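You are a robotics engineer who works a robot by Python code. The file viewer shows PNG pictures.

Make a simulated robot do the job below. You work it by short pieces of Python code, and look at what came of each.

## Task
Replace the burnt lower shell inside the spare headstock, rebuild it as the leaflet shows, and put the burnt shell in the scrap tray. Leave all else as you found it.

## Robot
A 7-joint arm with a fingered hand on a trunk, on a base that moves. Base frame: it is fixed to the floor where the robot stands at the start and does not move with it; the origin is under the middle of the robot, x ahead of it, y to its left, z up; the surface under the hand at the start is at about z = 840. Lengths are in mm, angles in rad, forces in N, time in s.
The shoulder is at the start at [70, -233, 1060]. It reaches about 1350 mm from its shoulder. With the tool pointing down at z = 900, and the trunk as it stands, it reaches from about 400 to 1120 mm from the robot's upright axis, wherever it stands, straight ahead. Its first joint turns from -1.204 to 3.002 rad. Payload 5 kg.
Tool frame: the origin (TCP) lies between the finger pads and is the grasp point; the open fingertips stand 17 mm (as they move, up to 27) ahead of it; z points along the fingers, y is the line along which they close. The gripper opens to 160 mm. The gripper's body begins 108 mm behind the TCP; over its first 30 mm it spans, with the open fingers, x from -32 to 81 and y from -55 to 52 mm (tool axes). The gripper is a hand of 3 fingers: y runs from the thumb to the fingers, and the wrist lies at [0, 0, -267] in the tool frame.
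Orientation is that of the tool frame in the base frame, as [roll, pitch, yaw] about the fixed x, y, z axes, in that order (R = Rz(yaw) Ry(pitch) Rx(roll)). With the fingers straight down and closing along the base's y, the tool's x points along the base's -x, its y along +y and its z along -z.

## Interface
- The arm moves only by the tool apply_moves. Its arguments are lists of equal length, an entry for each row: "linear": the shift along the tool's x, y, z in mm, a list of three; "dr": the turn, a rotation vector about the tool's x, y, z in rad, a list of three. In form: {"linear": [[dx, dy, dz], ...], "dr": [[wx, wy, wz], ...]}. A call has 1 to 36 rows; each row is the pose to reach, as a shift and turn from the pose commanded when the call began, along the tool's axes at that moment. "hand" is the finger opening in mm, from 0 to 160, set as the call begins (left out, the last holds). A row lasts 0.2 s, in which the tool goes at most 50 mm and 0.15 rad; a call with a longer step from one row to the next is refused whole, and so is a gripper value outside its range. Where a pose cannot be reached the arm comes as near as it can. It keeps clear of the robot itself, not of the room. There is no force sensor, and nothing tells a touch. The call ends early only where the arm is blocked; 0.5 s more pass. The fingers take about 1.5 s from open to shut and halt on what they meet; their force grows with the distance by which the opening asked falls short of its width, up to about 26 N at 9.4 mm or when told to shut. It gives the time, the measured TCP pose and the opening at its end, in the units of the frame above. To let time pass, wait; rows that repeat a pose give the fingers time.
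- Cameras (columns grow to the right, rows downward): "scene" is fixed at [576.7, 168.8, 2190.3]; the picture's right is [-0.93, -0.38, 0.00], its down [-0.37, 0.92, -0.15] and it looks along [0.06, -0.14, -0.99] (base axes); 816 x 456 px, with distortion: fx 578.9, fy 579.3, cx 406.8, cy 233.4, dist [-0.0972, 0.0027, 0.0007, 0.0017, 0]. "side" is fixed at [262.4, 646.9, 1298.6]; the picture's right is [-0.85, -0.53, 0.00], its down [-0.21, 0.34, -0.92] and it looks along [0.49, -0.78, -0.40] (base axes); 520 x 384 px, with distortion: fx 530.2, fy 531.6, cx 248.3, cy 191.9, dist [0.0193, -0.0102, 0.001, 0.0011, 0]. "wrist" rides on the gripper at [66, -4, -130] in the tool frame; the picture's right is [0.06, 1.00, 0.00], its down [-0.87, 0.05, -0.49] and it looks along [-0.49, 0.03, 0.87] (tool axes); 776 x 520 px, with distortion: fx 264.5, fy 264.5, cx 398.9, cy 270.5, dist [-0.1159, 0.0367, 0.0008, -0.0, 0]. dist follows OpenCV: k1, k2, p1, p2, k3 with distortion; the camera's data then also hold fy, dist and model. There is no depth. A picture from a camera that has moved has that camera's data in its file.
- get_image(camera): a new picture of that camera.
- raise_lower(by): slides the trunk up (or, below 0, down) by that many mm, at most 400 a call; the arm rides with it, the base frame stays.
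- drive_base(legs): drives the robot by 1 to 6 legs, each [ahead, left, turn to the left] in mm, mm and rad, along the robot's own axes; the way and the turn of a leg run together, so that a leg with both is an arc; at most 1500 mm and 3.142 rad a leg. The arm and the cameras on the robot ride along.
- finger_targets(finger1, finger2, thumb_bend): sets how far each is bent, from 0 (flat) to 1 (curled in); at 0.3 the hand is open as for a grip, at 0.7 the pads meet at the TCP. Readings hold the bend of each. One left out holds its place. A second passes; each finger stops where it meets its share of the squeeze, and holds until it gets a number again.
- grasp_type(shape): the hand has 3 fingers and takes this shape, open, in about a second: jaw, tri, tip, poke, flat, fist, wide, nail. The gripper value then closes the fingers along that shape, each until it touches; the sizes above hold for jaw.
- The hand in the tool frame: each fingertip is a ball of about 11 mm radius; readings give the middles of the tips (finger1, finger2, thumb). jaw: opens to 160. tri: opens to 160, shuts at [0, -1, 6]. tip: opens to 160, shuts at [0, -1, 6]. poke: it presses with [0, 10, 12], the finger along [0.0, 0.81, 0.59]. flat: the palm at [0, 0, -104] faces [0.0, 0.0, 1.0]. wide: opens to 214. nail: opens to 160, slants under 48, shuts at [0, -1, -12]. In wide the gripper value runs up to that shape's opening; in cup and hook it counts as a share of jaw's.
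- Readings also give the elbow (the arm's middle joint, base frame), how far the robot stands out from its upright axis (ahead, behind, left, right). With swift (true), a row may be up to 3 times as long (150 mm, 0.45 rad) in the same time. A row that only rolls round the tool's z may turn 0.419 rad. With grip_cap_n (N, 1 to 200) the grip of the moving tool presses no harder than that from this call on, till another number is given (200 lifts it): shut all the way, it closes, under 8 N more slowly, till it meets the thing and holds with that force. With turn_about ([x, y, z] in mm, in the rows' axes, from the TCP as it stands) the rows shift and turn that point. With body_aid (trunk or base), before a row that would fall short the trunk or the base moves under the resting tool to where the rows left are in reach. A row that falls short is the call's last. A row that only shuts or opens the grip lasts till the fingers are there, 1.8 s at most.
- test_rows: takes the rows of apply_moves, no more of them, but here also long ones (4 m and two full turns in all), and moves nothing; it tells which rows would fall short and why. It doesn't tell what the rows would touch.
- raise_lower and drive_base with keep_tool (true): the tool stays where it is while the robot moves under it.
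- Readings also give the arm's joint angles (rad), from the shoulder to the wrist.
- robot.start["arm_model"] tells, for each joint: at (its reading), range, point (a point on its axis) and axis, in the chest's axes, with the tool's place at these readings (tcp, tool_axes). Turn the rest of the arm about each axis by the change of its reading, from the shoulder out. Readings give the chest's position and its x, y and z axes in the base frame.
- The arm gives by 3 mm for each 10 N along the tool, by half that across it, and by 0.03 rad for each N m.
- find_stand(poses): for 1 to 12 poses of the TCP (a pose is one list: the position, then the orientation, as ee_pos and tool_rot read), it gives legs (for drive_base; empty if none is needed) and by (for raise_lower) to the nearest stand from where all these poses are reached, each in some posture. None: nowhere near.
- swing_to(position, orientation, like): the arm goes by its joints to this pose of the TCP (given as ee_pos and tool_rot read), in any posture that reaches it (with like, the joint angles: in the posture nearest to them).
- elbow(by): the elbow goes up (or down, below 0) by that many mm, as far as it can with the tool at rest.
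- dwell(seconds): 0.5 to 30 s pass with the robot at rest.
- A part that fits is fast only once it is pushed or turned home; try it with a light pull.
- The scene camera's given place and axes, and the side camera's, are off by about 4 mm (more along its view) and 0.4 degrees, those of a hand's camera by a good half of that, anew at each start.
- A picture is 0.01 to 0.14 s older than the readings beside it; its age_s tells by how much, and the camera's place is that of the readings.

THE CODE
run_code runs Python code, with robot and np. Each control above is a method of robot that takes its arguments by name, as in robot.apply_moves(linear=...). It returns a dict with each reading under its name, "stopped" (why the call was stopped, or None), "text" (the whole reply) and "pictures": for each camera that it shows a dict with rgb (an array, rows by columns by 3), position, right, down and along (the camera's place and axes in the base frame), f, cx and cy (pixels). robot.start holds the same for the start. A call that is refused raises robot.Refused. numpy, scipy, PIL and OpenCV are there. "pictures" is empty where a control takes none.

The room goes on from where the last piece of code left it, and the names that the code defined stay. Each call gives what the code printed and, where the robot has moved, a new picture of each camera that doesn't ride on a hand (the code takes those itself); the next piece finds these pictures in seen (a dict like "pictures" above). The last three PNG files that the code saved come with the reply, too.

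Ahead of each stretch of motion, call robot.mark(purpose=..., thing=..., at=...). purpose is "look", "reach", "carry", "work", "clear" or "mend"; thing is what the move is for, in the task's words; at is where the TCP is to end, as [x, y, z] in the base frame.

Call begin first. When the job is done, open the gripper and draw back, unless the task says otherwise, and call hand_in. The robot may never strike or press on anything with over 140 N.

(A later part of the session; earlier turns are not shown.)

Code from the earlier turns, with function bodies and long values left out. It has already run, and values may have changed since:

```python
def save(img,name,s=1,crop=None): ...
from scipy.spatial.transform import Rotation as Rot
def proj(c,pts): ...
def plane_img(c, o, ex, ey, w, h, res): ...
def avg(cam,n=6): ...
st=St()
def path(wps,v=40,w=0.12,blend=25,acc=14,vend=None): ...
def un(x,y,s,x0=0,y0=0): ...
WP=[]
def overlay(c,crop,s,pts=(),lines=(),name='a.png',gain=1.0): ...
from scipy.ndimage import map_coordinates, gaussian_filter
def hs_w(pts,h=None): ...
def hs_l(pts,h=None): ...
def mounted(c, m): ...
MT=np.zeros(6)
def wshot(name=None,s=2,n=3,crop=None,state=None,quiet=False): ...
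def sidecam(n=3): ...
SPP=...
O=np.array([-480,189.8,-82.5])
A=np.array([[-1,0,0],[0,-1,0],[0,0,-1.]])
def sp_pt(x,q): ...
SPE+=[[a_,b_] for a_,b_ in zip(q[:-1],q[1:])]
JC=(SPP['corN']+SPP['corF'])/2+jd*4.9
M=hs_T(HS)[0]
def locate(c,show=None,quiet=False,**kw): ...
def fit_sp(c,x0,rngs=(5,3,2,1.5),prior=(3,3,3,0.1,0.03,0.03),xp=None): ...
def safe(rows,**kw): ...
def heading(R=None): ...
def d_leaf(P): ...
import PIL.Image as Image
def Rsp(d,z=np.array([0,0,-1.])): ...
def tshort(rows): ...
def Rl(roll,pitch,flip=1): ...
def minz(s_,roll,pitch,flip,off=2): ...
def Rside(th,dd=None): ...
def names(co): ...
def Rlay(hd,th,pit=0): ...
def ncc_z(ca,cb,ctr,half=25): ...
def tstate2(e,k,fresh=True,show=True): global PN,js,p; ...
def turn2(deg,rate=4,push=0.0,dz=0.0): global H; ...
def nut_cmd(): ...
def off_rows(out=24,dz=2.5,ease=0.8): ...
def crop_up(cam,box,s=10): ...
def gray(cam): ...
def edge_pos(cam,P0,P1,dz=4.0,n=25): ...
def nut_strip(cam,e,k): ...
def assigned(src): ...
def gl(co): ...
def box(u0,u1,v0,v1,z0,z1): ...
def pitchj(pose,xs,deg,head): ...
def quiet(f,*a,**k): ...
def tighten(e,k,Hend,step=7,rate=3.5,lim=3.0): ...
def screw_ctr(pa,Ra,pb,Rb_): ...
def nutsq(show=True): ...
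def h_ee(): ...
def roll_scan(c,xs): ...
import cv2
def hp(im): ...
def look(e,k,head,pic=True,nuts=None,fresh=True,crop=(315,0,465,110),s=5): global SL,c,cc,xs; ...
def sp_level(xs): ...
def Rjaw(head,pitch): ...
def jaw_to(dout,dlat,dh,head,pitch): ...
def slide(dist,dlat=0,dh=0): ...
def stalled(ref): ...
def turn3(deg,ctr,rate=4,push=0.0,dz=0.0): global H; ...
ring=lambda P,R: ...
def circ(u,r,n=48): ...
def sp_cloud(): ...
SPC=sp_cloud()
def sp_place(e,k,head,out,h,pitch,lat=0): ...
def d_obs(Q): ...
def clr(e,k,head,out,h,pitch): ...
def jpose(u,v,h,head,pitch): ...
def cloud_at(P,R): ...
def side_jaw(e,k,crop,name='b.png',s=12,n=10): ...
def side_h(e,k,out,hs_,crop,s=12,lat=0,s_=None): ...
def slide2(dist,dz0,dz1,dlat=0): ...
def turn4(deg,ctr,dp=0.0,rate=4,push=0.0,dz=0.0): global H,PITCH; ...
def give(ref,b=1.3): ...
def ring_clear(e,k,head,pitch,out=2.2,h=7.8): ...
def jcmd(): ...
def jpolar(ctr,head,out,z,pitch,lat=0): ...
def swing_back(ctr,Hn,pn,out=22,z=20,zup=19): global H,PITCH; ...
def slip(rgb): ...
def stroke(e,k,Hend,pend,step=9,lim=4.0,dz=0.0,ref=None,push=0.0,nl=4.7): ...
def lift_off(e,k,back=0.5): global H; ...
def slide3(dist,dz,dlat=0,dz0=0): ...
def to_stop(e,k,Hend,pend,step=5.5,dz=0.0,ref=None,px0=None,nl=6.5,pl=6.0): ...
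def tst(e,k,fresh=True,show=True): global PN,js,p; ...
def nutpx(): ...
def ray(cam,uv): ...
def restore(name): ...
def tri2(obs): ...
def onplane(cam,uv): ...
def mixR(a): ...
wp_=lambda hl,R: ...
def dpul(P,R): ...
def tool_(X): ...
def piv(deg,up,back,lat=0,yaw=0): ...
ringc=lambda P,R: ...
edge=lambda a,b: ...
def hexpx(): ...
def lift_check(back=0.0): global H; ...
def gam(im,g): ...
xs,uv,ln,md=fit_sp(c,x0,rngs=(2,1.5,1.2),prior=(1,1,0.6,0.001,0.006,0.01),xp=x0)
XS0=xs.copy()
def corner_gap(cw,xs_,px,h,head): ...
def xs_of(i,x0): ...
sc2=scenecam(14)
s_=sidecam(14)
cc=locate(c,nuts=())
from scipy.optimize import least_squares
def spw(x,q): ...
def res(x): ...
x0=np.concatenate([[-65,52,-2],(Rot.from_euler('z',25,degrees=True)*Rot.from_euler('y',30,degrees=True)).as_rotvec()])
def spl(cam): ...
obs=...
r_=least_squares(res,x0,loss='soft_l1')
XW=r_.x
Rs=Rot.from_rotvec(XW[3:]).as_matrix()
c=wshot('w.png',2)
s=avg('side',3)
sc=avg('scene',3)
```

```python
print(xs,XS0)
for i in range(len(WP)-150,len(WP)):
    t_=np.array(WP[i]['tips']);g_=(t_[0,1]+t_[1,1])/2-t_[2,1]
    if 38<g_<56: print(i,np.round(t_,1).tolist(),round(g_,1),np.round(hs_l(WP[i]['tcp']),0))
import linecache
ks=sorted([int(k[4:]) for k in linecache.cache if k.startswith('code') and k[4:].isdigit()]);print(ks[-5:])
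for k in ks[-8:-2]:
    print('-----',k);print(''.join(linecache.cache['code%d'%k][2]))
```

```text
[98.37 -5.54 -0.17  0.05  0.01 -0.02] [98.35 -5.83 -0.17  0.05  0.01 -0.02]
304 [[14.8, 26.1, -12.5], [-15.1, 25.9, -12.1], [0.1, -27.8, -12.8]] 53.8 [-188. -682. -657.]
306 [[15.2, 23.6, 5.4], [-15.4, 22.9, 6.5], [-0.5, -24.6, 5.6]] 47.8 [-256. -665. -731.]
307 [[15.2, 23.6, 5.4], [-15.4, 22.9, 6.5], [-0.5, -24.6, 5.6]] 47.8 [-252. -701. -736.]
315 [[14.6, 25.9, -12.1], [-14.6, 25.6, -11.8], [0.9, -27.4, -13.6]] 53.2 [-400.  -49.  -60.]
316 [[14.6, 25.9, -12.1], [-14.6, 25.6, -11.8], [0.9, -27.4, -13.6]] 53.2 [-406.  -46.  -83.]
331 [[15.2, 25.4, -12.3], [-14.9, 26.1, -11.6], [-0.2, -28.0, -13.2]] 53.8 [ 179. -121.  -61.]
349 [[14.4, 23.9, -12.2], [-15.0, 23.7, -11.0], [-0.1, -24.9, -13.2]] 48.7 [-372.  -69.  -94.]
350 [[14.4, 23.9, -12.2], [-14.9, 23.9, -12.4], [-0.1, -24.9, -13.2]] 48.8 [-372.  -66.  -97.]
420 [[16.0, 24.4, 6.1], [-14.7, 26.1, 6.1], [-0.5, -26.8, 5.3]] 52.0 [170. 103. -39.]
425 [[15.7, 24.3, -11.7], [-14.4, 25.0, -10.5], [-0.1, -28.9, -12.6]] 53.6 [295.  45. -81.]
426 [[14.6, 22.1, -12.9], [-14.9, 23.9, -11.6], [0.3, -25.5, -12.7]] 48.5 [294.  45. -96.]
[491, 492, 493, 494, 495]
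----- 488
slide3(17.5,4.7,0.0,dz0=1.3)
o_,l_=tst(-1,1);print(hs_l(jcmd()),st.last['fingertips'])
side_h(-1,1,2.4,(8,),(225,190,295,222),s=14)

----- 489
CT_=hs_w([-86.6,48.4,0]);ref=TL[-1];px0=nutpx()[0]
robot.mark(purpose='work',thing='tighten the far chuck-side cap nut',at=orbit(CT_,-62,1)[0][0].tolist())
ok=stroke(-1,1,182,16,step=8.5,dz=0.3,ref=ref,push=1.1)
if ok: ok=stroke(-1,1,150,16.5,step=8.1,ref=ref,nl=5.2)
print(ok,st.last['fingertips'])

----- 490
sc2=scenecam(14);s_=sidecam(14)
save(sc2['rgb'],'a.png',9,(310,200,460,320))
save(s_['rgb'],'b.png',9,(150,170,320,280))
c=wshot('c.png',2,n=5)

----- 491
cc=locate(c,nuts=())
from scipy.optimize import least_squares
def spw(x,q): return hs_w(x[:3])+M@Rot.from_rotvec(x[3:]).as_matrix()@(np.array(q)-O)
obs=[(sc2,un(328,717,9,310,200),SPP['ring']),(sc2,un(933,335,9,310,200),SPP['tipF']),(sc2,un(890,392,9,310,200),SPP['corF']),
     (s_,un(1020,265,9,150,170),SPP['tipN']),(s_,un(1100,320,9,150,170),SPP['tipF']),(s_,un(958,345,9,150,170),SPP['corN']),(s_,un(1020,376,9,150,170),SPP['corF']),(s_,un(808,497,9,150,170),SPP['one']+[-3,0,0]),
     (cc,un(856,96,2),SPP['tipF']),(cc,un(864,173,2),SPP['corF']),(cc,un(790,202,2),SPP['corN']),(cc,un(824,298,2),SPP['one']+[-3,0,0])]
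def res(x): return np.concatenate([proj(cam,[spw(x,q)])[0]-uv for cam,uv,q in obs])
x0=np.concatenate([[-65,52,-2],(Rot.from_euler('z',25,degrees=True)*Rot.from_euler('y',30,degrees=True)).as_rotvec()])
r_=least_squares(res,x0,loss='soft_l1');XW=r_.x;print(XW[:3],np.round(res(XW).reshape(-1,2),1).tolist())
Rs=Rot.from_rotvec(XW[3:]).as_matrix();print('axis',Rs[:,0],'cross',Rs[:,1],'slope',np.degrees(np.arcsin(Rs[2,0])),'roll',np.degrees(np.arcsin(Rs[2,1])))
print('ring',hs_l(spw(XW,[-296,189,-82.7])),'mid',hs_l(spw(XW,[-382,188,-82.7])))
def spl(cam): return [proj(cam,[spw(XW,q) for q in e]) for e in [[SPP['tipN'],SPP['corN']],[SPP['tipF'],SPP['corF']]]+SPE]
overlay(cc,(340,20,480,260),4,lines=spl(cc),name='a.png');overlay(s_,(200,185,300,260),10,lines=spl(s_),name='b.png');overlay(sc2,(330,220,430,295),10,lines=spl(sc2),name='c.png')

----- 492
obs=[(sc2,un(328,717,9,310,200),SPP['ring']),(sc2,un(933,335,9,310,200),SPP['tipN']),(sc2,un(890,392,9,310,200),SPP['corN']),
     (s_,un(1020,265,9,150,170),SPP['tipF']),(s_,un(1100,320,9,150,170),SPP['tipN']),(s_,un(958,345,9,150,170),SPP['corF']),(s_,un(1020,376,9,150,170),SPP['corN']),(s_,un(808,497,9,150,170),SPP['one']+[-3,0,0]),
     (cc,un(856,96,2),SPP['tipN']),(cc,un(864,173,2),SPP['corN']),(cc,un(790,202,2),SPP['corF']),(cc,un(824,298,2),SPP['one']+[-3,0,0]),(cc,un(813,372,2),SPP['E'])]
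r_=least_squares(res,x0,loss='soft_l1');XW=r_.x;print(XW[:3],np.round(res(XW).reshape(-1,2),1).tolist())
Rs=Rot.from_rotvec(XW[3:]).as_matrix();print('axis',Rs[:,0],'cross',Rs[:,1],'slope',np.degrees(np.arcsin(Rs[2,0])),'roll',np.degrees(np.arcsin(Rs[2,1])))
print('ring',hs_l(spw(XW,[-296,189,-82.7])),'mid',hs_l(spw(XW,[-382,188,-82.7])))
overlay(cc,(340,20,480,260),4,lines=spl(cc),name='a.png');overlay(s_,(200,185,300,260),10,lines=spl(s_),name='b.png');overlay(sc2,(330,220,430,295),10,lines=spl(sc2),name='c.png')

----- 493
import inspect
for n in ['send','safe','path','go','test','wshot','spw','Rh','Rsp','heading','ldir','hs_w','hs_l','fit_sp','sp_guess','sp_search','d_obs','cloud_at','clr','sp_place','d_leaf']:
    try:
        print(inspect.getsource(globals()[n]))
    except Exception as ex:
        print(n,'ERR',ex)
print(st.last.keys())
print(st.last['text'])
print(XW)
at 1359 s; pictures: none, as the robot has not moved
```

```python
def toolplane(i,xp,name):
    c=mounted(WP[i],MT);R=WP[i]['R'];p=WP[i]['tcp']
    im=plane_img(c,p+R@np.array([xp,-100,20.]),R[:,1],-R[:,2],200,130,0.15).copy()
    im=(255*(im/255.)**(1/1.6)).astype(np.uint8)
    for y in range(-100,101,20): cv2.line(im,(int((y+100)/.15),0),(int((y+100)/.15),im.shape[0]),(255,255,0),1);cv2.putText(im,str(y),(int((y+100)/.15)+2,14),0,.5,(255,0,0),1)
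    for z in range(20,-111,-20): cv2.line(im,(0,int((20-z)/.15)),(im.shape[1],int((20-z)/.15)),(255,255,0),1);cv2.putText(im,str(z),(2,int((20-z)/.15)-2),0,.5,(255,0,0),1)
    Image.fromarray(im).save(name)
toolplane(349,27,'a.png');toolplane(349,13,'b.png');save(WP[349]['rgb'],'c.png',2)
print(WP[349]['tips'])
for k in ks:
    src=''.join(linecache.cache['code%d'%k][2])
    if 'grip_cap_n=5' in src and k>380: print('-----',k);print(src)
```

```text
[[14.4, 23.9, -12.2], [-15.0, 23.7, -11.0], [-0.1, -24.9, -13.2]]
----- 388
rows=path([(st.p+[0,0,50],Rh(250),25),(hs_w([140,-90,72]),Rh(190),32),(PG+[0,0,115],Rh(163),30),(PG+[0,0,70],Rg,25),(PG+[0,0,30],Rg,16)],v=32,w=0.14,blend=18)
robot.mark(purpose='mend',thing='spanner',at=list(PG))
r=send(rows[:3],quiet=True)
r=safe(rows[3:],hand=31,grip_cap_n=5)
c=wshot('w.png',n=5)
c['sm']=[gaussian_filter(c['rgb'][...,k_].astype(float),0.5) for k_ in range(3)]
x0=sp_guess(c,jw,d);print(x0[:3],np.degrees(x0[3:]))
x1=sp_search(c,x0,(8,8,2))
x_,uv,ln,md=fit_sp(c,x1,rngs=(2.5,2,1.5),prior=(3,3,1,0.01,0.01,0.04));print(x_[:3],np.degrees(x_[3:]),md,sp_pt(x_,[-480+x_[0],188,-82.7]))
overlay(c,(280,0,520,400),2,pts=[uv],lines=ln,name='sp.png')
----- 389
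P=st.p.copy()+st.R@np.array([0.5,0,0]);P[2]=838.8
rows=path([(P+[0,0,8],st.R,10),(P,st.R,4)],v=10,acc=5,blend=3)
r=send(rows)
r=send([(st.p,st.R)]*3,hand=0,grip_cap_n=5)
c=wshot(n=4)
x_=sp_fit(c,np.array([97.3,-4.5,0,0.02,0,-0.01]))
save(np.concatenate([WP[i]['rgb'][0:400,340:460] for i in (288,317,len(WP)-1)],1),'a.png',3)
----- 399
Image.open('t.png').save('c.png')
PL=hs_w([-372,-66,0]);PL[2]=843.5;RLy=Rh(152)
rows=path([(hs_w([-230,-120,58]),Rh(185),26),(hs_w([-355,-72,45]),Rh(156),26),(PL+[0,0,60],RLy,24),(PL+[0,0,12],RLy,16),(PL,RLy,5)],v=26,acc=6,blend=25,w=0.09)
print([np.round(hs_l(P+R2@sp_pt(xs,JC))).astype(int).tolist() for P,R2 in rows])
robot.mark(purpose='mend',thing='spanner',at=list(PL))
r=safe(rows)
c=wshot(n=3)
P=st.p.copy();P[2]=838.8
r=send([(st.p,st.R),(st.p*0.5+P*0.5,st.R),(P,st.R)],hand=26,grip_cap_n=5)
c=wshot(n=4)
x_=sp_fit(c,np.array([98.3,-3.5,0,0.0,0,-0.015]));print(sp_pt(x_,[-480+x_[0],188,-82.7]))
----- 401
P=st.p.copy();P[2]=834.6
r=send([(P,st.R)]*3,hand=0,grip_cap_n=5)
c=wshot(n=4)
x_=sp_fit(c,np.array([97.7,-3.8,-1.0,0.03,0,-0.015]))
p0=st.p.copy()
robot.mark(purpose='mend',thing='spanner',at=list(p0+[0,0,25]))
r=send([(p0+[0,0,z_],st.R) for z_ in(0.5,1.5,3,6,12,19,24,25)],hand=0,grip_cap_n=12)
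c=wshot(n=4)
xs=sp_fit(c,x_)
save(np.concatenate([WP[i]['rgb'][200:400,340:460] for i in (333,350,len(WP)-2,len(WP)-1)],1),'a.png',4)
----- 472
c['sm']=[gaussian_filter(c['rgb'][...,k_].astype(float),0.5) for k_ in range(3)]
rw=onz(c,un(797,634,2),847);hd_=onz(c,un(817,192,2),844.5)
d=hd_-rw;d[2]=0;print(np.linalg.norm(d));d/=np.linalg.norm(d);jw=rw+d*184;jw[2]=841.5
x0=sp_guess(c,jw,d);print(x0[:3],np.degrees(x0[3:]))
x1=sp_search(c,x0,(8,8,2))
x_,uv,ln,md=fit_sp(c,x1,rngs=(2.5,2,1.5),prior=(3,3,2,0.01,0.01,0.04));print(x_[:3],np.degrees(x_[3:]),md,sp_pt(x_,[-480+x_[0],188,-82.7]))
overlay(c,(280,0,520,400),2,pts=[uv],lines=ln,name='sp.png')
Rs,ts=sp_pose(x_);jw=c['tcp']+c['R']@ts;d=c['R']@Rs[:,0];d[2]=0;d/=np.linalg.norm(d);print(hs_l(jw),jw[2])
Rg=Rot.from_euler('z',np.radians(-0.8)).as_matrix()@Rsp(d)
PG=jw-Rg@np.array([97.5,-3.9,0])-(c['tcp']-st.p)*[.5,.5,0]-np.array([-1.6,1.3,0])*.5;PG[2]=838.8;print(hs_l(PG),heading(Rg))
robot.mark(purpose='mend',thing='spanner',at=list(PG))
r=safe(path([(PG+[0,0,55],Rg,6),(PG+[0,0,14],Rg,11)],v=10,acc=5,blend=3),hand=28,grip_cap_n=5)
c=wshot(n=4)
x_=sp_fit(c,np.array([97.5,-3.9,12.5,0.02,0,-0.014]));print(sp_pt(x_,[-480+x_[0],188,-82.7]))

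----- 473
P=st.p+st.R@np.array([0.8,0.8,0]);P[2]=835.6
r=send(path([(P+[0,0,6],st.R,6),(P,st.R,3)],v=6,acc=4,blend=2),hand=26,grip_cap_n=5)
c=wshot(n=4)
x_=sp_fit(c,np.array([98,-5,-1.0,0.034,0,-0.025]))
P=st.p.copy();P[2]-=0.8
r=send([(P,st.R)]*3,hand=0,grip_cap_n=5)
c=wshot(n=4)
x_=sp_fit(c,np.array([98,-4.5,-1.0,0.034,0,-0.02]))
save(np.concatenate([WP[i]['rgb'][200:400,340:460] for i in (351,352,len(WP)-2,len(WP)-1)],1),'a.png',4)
at 1359 s; pictures: a.png, b.png, c.png
```

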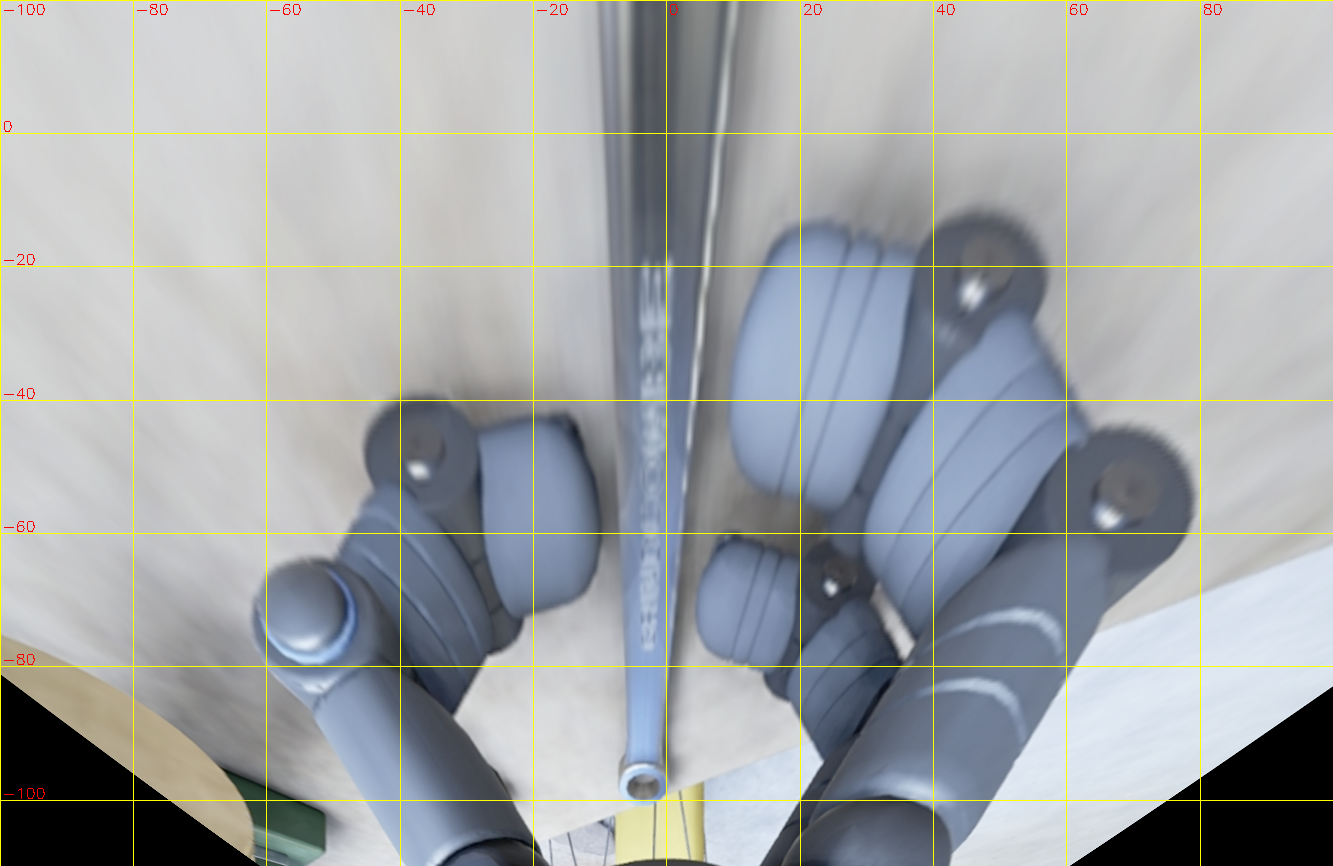

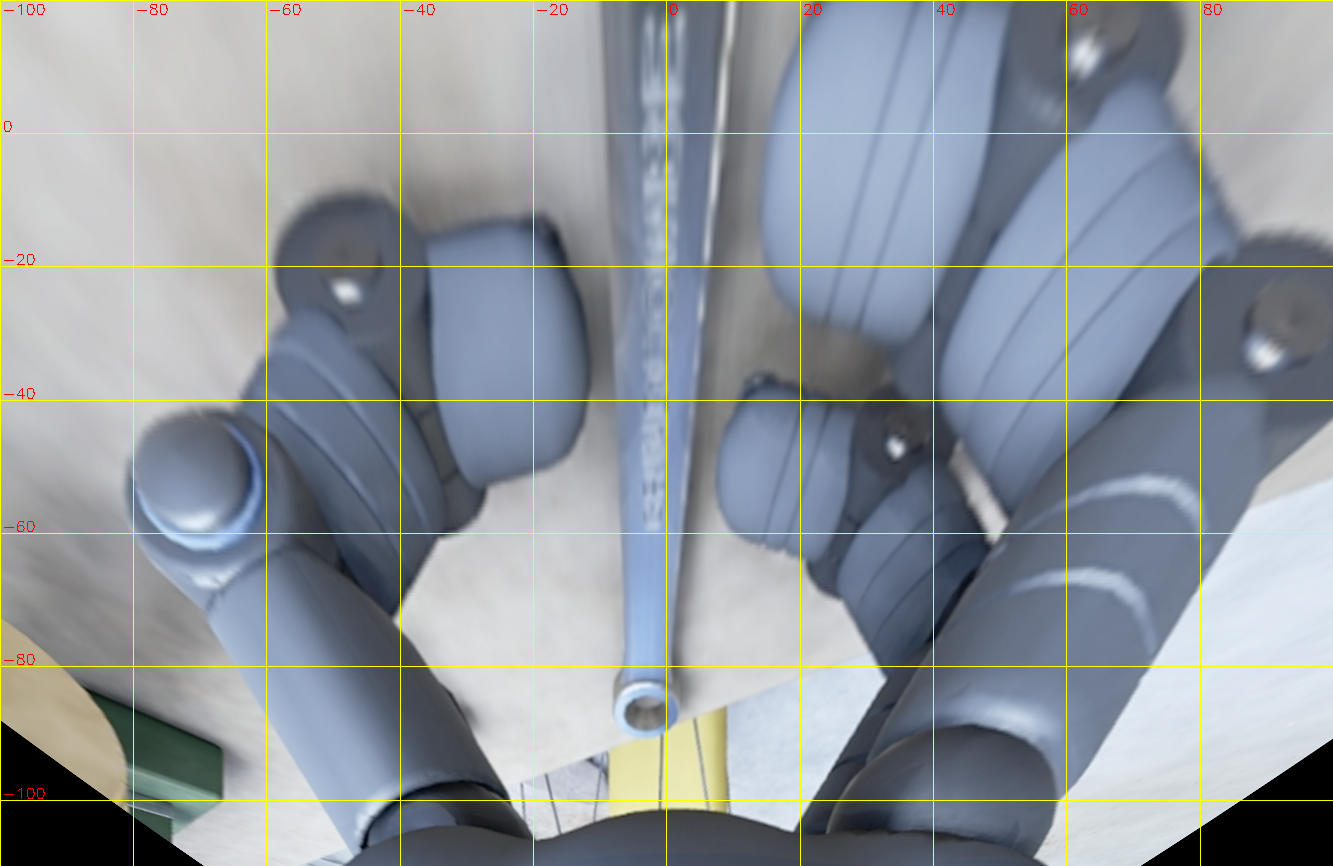

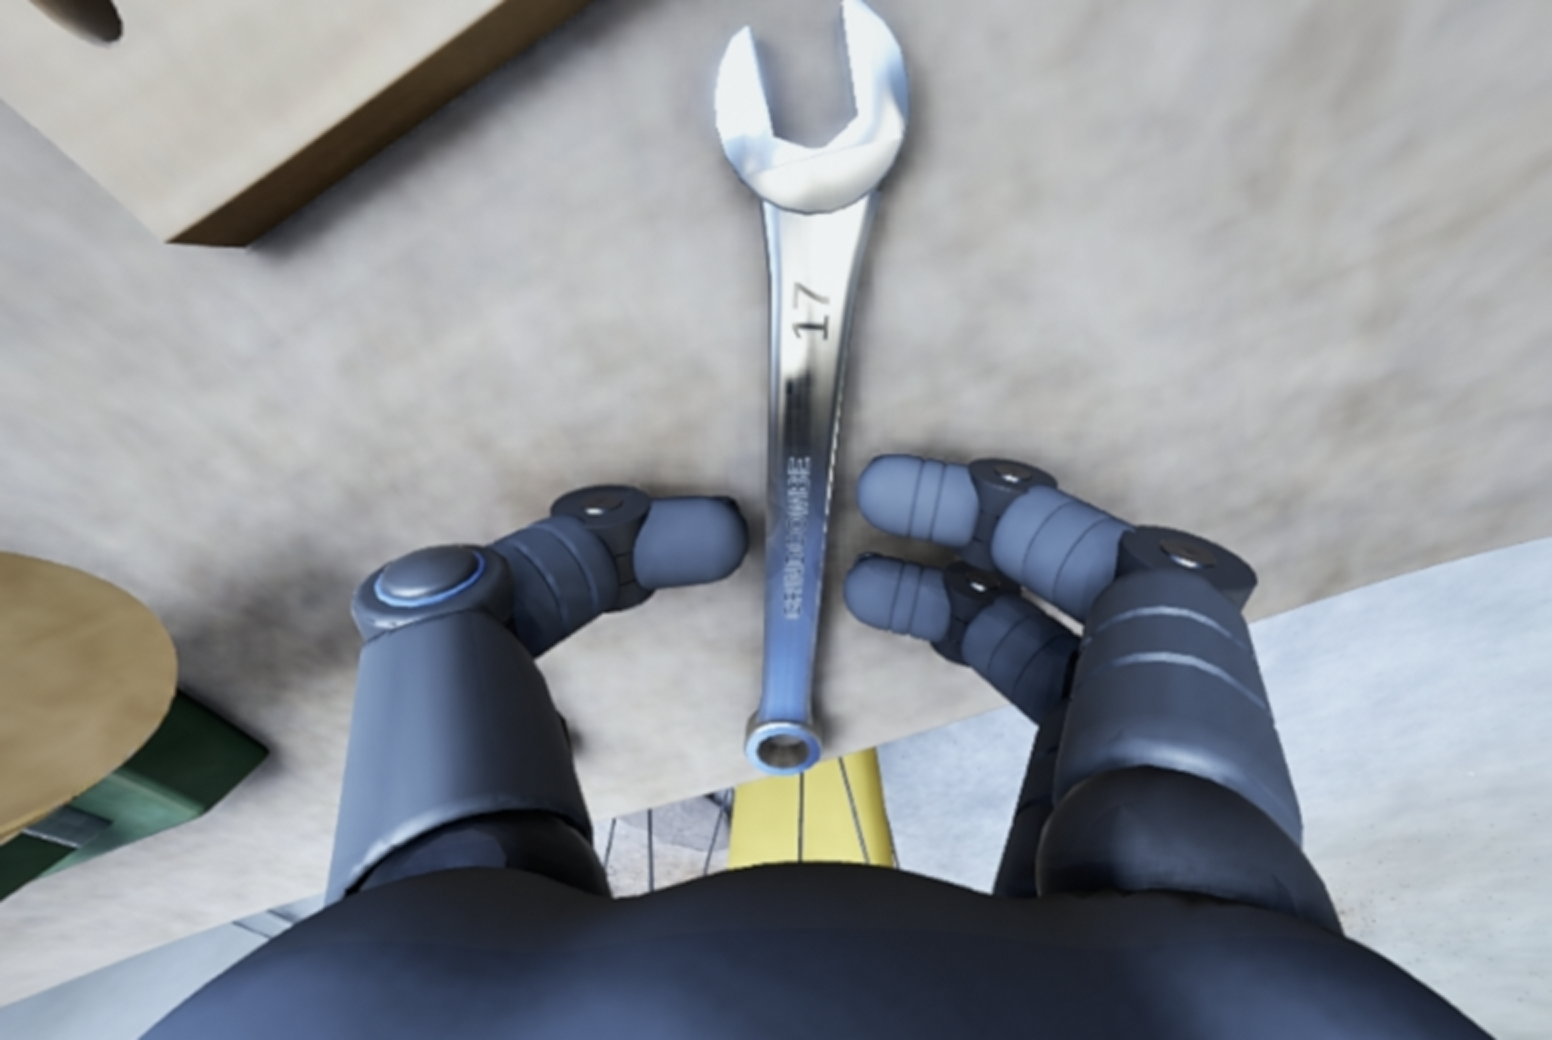

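```python
def hand_caps():
    out=[]
    for nm,x,ch in (('f1',15,[(24,-12,11),(47,-20,11),(68,-53,13),(42,-105,15)]),('f2',-15,[(24,-12,11),(47,-20,11),(68,-53,13),(42,-105,15)]),('th',0,[(-25,-13,11),(-48,-19,11),(-69,-53,14),(-35,-105,16)])):
        for a,b in zip(ch[:-1],ch[1:]):
            for s in np.linspace(0,1,6):
                q=np.array(a)*(1-s)+np.array(b)*s
                for dx in(-2,2): out.append((nm,[x+dx,q[0],q[1]],q[2]))
    for x in(-32,0,40,81):
        for y in(-55,0,52):
            for z in(-108,-138,-170): out.append(('body',[x,y,z],0))
    for y in(-45,45):
        for x in (-45,45): out.append(('wrist',[x,y,-267],0))
    return out
HC=hand_caps();HCP=np.array([h_[1] for h_ in HC],float);HCR=np.array([h_[2] for h_ in HC],float);HCN=np.array([h_[0] for h_ in HC])
def sdbox(Q,lo,hi):
    q=np.maximum(np.array(lo)-Q,Q-np.array(hi));return np.linalg.norm(np.maximum(q,0),axis=1)+np.minimum(q.max(1),0)
def sdcyl(Q,c_,r_,z0,z1):
    q=np.stack([np.hypot(Q[:,0]-c_[0],Q[:,1]-c_[1])-r_,np.maximum(z0-Q[:,2],Q[:,2]-z1)],1);return np.linalg.norm(np.maximum(q,0),axis=1)+np.minimum(q.max(1),0)
def hand_clear(P,R):
    Q=hs_l(P+HCP@R.T);o={}
    o['Pblk']=np.minimum(sdbox(Q,(68,-62,-66),(102,62,0)),sdbox(Q,(68,-27,0),(102,27,13)))
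    o['Cblk']=np.minimum(sdbox(Q,(-102,-62,-66),(-68,62,0)),sdbox(Q,(-102,-27,0),(-68,27,13)))
    o['nuts']=np.min([sdcyl(Q,(e*84.9,k*48),10,0,15) for e in(-1,1) for k in(-1,1)],0)
    o['oil']=np.min([sdcyl(Q,(e*84.9,0),11,0,37) for e in(-1,1)],0)
    o['spin']=np.hypot(Q[:,1],Q[:,2]+15)-np.where(np.abs(Q[:,0])>62,25,18)
    o['base']=sdbox(Q,(-122,-75,-95),(122,75,-66))
    o['leaf']=d_leaf(Q)
    return {k:(round(float((v-HCR).min()),1),HCN[(v-HCR).argmin()]) for k,v in o.items()}
Rs_=M@Rot.from_rotvec(XW[3:]).as_matrix();axj=-Rs_[:,0]   # toward the jaw
def grip_pose(dist,lean,roll,dz=-3):
    dh=axj.copy();dh[2]=0;dh/=np.linalg.norm(dh);R=Rsp(dh)
    # lean: raise the tool's +x
    R=R@Rot.from_euler('y',np.radians(lean)).as_matrix()
    assert R[2,0]>=-1e-9
    R=R@Rot.from_euler('x',np.radians(roll)).as_matrix()
    q=spw(XW,[-480+dist,188,-82.7])
    return q-R@np.array([0,-0.7,dz]),R
for dist in(98,90,80,70):
    for lean in(28.5,20,12):
        for roll in(-8,0,8):
            P,R=grip_pose(dist,lean,roll);hc=hand_clear(P,R)
            print(dist,lean,roll,'wrist v',round(hs_l(P-100*R[:,2])[1]-hs_l(P)[1]),{k:v[0] for k,v in hc.items()},hc['Pblk'][1],hc['spin'][1],hc['leaf'][1])
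P,R=grip_pose(98,28.5,0);print(np.degrees(Rot.from_matrix(R.T@Rs_@A.T).as_rotvec()))
```

```text
98 28.5 -8 wrist v 32 {'Pblk': -13.9, 'Cblk': 67.5, 'nuts': -12.2, 'oil': 22.3, 'spin': 9.8, 'base': 16.3, 'leaf': 10.3} f2 f2 th
98 28.5 0 wrist v 20 {'Pblk': -17.9, 'Cblk': 66.7, 'nuts': -16.1, 'oil': 14.7, 'spin': -0.9, 'base': 13.3, 'leaf': 18.0} f2 f2 th
98 28.5 8 wrist v 7 {'Pblk': -18.2, 'Cblk': 65.6, 'nuts': -14.6, 'oil': 11.6, 'spin': -10.3, 'base': 10.2, 'leaf': 26.6} f2 f2 th
98 20 -8 wrist v 27 {'Pblk': -8.1, 'Cblk': 65.0, 'nuts': -5.7, 'oil': 22.1, 'spin': 8.3, 'base': 19.3, 'leaf': 13.4} f2 f1 th
98 20 0 wrist v 14 {'Pblk': -12.7, 'Cblk': 64.6, 'nuts': -7.2, 'oil': 14.4, 'spin': -1.5, 'base': 16.2, 'leaf': 22.0} f2 f2 th
98 20 8 wrist v 1 {'Pblk': -12.8, 'Cblk': 63.9, 'nuts': -7.0, 'oil': 10.6, 'spin': -11.5, 'base': 12.9, 'leaf': 31.2} f2 f2 th
98 12 -8 wrist v 21 {'Pblk': -1.1, 'Cblk': 62.9, 'nuts': 2.6, 'oil': 22.4, 'spin': 5.8, 'base': 22.1, 'leaf': 16.2} f2 f1 th
98 12 0 wrist v 9 {'Pblk': -6.0, 'Cblk': 62.9, 'nuts': 1.8, 'oil': 15.1, 'spin': -2.4, 'base': 18.8, 'leaf': 25.3} f2 f1 th
98 12 8 wrist v -4 {'Pblk': -8.2, 'Cblk': 62.7, 'nuts': 1.4, 'oil': 10.3, 'spin': -11.9, 'base': 15.4, 'leaf': 35.2} f2 f1 th
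90 28.5 -8 wrist v 32 {'Pblk': -7.5, 'Cblk': 61.1, 'nuts': -7.0, 'oil': 22.1, 'spin': 8.9, 'base': 20.1, 'leaf': 14.6} f2 f1 th
90 28.5 0 wrist v 20 {'Pblk': -11.5, 'Cblk': 60.3, 'nuts': -9.8, 'oil': 14.6, 'spin': -2.3, 'base': 17.2, 'leaf': 22.4} f2 f2 th
90 28.5 8 wrist v 7 {'Pblk': -13.4, 'Cblk': 59.2, 'nuts': -10.4, 'oil': 11.4, 'spin': -11.5, 'base': 14.1, 'leaf': 30.9} f2 f2 th
90 20 -8 wrist v 27 {'Pblk': -0.7, 'Cblk': 58.6, 'nuts': 1.6, 'oil': 22.3, 'spin': 6.8, 'base': 23.2, 'leaf': 17.8} f2 f1 th
90 20 0 wrist v 14 {'Pblk': -5.4, 'Cblk': 58.2, 'nuts': 0.5, 'oil': 15.3, 'spin': -0.6, 'base': 20.0, 'leaf': 26.3} f2 f1 th
90 20 8 wrist v 1 {'Pblk': -7.7, 'Cblk': 57.5, 'nuts': 0.4, 'oil': 11.0, 'spin': -9.4, 'base': 16.7, 'leaf': 35.5} f2 f1 th
90 12 -8 wrist v 21 {'Pblk': 4.1, 'Cblk': 56.5, 'nuts': 9.6, 'oil': 23.7, 'spin': 4.5, 'base': 25.9, 'leaf': 20.5} f2 f1 th
90 12 0 wrist v 9 {'Pblk': -0.7, 'Cblk': 56.5, 'nuts': 9.0, 'oil': 17.0, 'spin': -2.8, 'base': 22.6, 'leaf': 29.7} f2 f1 th
90 12 8 wrist v -4 {'Pblk': -2.5, 'Cblk': 56.3, 'nuts': 8.8, 'oil': 12.2, 'spin': -11.6, 'base': 19.2, 'leaf': 39.5} f2 f1 th
80 28.5 -8 wrist v 32 {'Pblk': 1.0, 'Cblk': 53.1, 'nuts': 1.5, 'oil': 22.6, 'spin': 6.9, 'base': 24.9, 'leaf': 20.0} f2 f1 th
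80 28.5 0 wrist v 20 {'Pblk': -3.1, 'Cblk': 52.3, 'nuts': -0.2, 'oil': 16.1, 'spin': 0.5, 'base': 21.9, 'leaf': 27.8} f2 f1 th
80 28.5 8 wrist v 7 {'Pblk': -5.7, 'Cblk': 51.2, 'nuts': -1.0, 'oil': 12.7, 'spin': -7.7, 'base': 18.8, 'leaf': 36.3} f2 f1 th
80 20 -8 wrist v 27 {'Pblk': 4.9, 'Cblk': 50.7, 'nuts': 11.1, 'oil': 24.1, 'spin': 4.9, 'base': 27.9, 'leaf': 23.2} f2 f1 th
80 20 0 wrist v 14 {'Pblk': 1.7, 'Cblk': 50.2, 'nuts': 10.3, 'oil': 18.1, 'spin': -1.5, 'base': 24.8, 'leaf': 31.7} f2 f1 th
80 20 8 wrist v 1 {'Pblk': -0.2, 'Cblk': 49.6, 'nuts': 9.9, 'oil': 14.2, 'spin': -9.5, 'base': 21.5, 'leaf': 41.0} f2 f1 th
80 12 -8 wrist v 21 {'Pblk': 11.0, 'Cblk': 48.6, 'nuts': 19.0, 'oil': 26.7, 'spin': 3.0, 'base': 30.7, 'leaf': 25.9} f2 f1 th
80 12 0 wrist v 9 {'Pblk': 7.2, 'Cblk': 48.5, 'nuts': 18.5, 'oil': 20.9, 'spin': -3.7, 'base': 27.4, 'leaf': 35.1} f2 f1 th
80 12 8 wrist v -4 {'Pblk': 5.5, 'Cblk': 48.3, 'nuts': 18.4, 'oil': 16.9, 'spin': -11.7, 'base': 24.0, 'leaf': 44.9} f2 f1 th
70 28.5 -8 wrist v 32 {'Pblk': 5.8, 'Cblk': 45.1, 'nuts': 10.9, 'oil': 24.7, 'spin': 5.3, 'base': 29.7, 'leaf': 25.4} f2 f1 th
70 28.5 0 wrist v 20 {'Pblk': 3.4, 'Cblk': 44.3, 'nuts': 9.6, 'oil': 19.4, 'spin': -0.6, 'base': 26.7, 'leaf': 33.2} f2 f1 th
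70 28.5 8 wrist v 7 {'Pblk': 0.3, 'Cblk': 43.2, 'nuts': 9.0, 'oil': 16.5, 'spin': -7.7, 'base': 23.6, 'leaf': 41.7} f2 f1 th
70 20 -8 wrist v 27 {'Pblk': 12.1, 'Cblk': 42.7, 'nuts': 20.5, 'oil': 27.4, 'spin': 3.4, 'base': 32.7, 'leaf': 28.6} f2 f1 th
70 20 0 wrist v 14 {'Pblk': 9.7, 'Cblk': 42.2, 'nuts': 19.9, 'oil': 22.3, 'spin': -2.5, 'base': 29.6, 'leaf': 37.1} f2 f1 th
70 20 8 wrist v 1 {'Pblk': 7.9, 'Cblk': 41.6, 'nuts': 19.5, 'oil': 19.5, 'spin': -9.6, 'base': 26.3, 'leaf': 46.4} f2 f1 th
70 12 -8 wrist v 21 {'Pblk': 19.5, 'Cblk': 40.6, 'nuts': 28.6, 'oil': 31.0, 'spin': 1.3, 'base': 35.5, 'leaf': 31.3} f2 f1 th
70 12 0 wrist v 9 {'Pblk': 15.5, 'Cblk': 40.6, 'nuts': 28.3, 'oil': 26.0, 'spin': -4.6, 'base': 32.2, 'leaf': 40.5} f2 f1 th
70 12 8 wrist v -4 {'Pblk': 14.0, 'Cblk': 40.3, 'nuts': 28.2, 'oil': 22.8, 'spin': -11.7, 'base': 28.7, 'leaf': 50.4} f2 f1 th
[ 9.71  0.04 -0.  ]
at 1359 s; pictures: none, as the robot has not moved
```

```python
PG,Rg=grip_pose(72,23,-8,dz=-4.5)
print(hs_l(PG),heading(Rg))
for b in(0,10,20,30,45): print(b,hand_clear(PG-Rg[:,2]*b,Rg))
off=np.array([-1.2,0.8,2.3])
rows=path([(PG-Rg[:,2]*45-off,Rg,14),(PG-Rg[:,2]*22-off,Rg,8)],v=14,acc=6,blend=10,w=0.06)
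print([min(v[0] for v in hand_clear(P,R).values()) for P,R in rows])
robot.mark(purpose='mend',thing='spanner',at=list(PG))
r=safe(rows,hand=27,grip_cap_n=5)
c=wshot(n=5)
c['sm']=[gaussian_filter(c['rgb'][...,k_].astype(float),0.5) for k_ in range(3)]
def xs_from_world(c,XW):
    Rw=M@Rot.from_rotvec(XW[3:]).as_matrix()@A.T
    return np.concatenate([c['R'].T@(hs_w(XW[:3])-c['tcp']),Rot.from_matrix(c['R'].T@Rw).as_rotvec()])
x0=xs_from_world(c,XW);print(x0[:3],np.degrees(x0[3:]))
x_,uv,ln,md=fit_sp(c,x0,rngs=(4,2.5,2,1.5),prior=(3,3,2,0.03,0.02,0.04));print(x_[:3],np.degrees(x_[3:]),md,sp_pt(x_,[-480+72,188,-82.7]))
overlay(c,(280,0,520,400),3,pts=[uv],lines=ln,name='sp.png')
save(c['rgb'],'w.png',2)
```

```text
[-12.69  71.71 -33.05] 62.2931326691418
0 {'Pblk': (8.1, np.str_('f2')), 'Cblk': (44.7, np.str_('f1')), 'nuts': (15.2, np.str_('f2')), 'oil': (25.6, np.str_('f2')), 'spin': (3.3, np.str_('f1')), 'base': (29.3, np.str_('f2')), 'leaf': (26.1, np.str_('th'))}
10 {'Pblk': (10.4, np.str_('f2')), 'Cblk': (47.6, np.str_('f1')), 'nuts': (14.8, np.str_('f2')), 'oil': (25.6, np.str_('f2')), 'spin': (10.3, np.str_('f1')), 'base': (38.4, np.str_('f2')), 'leaf': (28.3, np.str_('th'))}
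20 {'Pblk': (15.1, np.str_('f2')), 'Cblk': (50.8, np.str_('f1')), 'nuts': (16.1, np.str_('f2')), 'oil': (25.9, np.str_('f2')), 'spin': (18.1, np.str_('f1')), 'base': (47.6, np.str_('f2')), 'leaf': (30.4, np.str_('th'))}
30 {'Pblk': (20.1, np.str_('f2')), 'Cblk': (55.2, np.str_('f1')), 'nuts': (18.1, np.str_('f2')), 'oil': (27.3, np.str_('f2')), 'spin': (26.5, np.str_('f1')), 'base': (56.7, np.str_('f2')), 'leaf': (32.5, np.str_('th'))}
45 {'Pblk': (25.2, np.str_('f2')), 'Cblk': (63.6, np.str_('f1')), 'nuts': (22.4, np.str_('f2')), 'oil': (33.3, np.str_('f2')), 'spin': (39.4, np.str_('f1')), 'base': (70.3, np.str_('f2')), 'leaf': (35.7, np.str_('th'))}
[47.9, 47.3, 45.9, 43.2, 40.5, 37.9, 35.4, 32.9, 30.6, 28.4, 25.7, 23.1, 20.6, 18.5, 16.6, 15.6]
t 1362.2 pos [678.3  65.6 922.3] H [ -3.74  73.49 922.3 ] err [-2.05  1.96  2.55] rot err [-2.9 -1.3 -2.9] open 27.0 stop None
   tips [[15.7, 24.4, -12.1], [-15.5, 23.7, -11.1], [-0.3, -25.3, -14.5]] q [1.833, 0.223, -2.33, 1.374, -1.34, 0.574, 0.082]
pic 446 tcp local [ -5.2   77.72 -13.51] off cmd [ 1.55 -1.66  1.79] rot [-2.5 -2.7  1.3]
[72.55 -2.05  9.65] [17.48  5.55 -0.11]
[72.94 -2.03 13.24] [20.46  4.69 -0.5 ] 0.4379914599770054 [ 1.23 -0.84 19.94]
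at 1362 s; pictures: scene, side, sp.png, w.png
```

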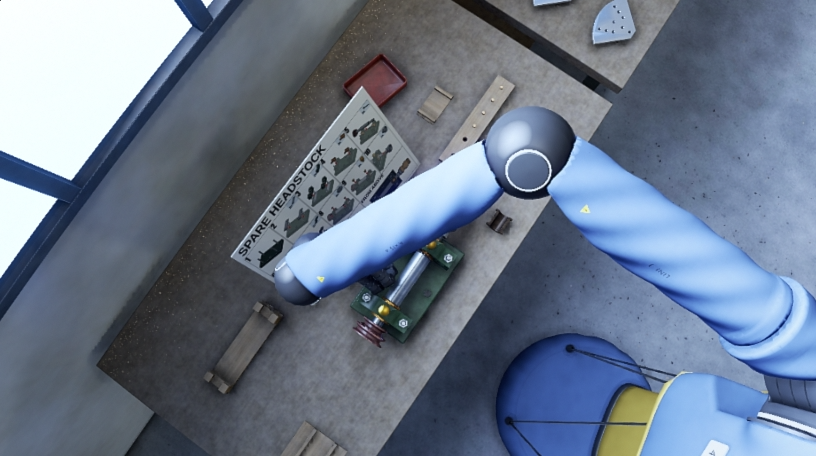

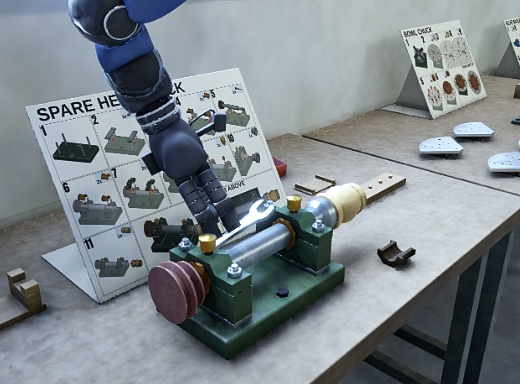

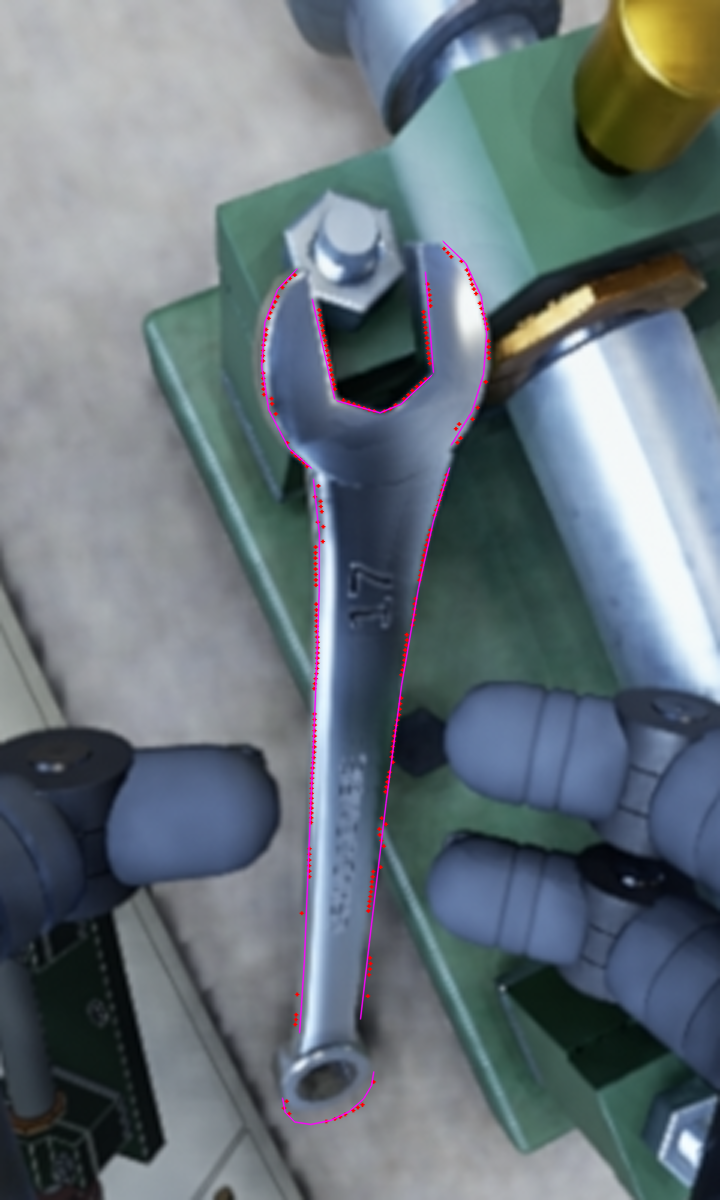

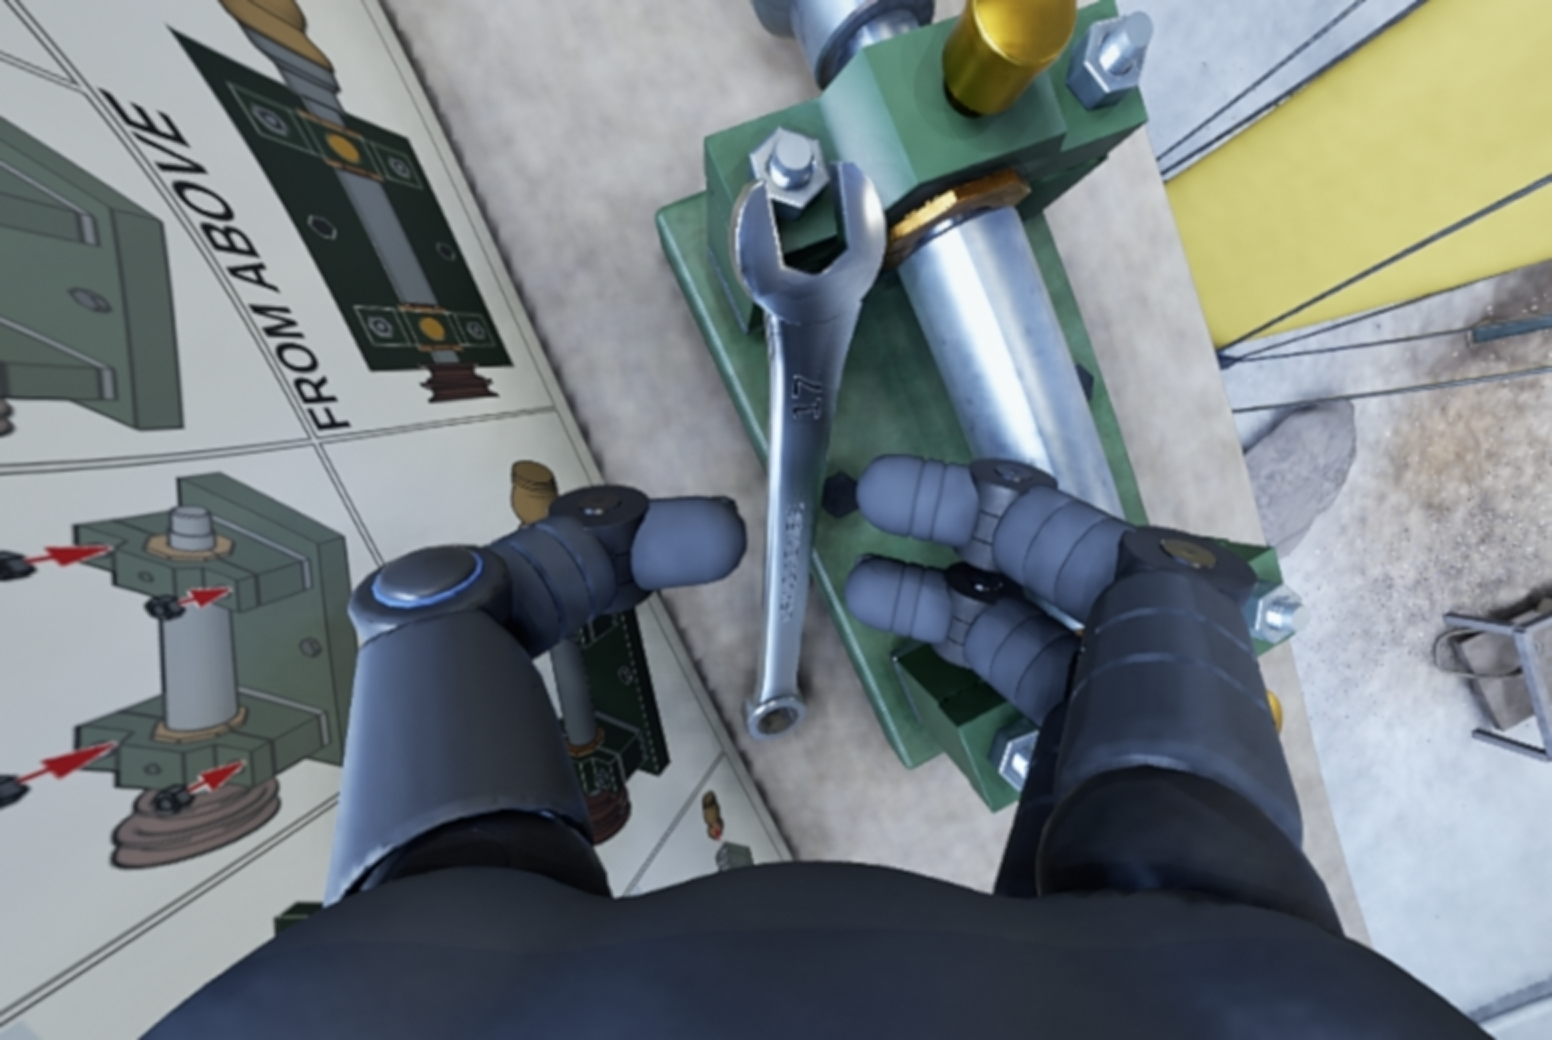

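```python
P=st.p+st.R@np.array([1.5,0,23.5])
print(hand_clear(c['tcp']+(P-st.p),c['R']))
r=safe(path([(P,st.R,6)],v=6,acc=4),hand=26,grip_cap_n=5)
c=wshot(n=5)
c['sm']=[gaussian_filter(c['rgb'][...,k_].astype(float),0.5) for k_ in range(3)]
x0=x_.copy();x0[:3]-=[1.5,0,23.5]
x_,uv,ln,md=fit_sp(c,x0,rngs=(4,2.5,2,1.5),prior=(3,3,2,0.03,0.02,0.04));print(x_[:3],np.degrees(x_[3:]),md,[sp_pt(x_,[-480+d_,188,-82.7]) for d_ in(56,71,86)])
overlay(c,(280,0,520,400),3,pts=[uv],lines=ln,name='sp.png')
s_=sidecam(8);save(s_['rgb'],'b.png',8,(160,170,320,280))
print(hand_clear(c['tcp'],c['R']))
```

```text
{'Pblk': (8.0, np.str_('f2')), 'Cblk': (44.0, np.str_('f1')), 'nuts': (15.5, np.str_('f2')), 'oil': (25.1, np.str_('f2')), 'spin': (1.5, np.str_('f1')), 'base': (27.9, np.str_('f2')), 'leaf': (26.8, np.str_('th'))}
t 1363.5 pos [669.   58.3 901.1] H [-12.9   66.01 901.1 ] err [-2.43  1.06  2.18] rot err [-2.9 -1.3 -2.9] open 26.7 stop None
   tips [[15.1, 22.9, -11.5], [-15.3, 22.3, -12.3], [0.2, -25.6, -14.5]] q [1.808, 0.241, -2.33, 1.389, -1.323, 0.545, 0.098]
pic 447 tcp local [-14.9   72.83 -33.91] off cmd [0.01 0.78 2.21] rot [-2.9 -2.6 -1.3]
[ 71.06  -0.44 -10.26] [20.9   4.67  0.07] 0.32187811705268715 [array([15.28,  0.28, -4.99]), array([ 0.33,  0.04, -3.8 ]), array([-14.62,  -0.2 ,  -2.61])]
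{'Pblk': (10.2, np.str_('f2')), 'Cblk': (42.5, np.str_('f1')), 'nuts': (16.6, np.str_('f2')), 'oil': (27.9, np.str_('f2')), 'spin': (3.9, np.str_('f1')), 'base': (28.4, np.str_('f2')), 'leaf': (24.9, np.str_('th'))}
at 1364 s; pictures: scene, side, sp.png, b.png
```

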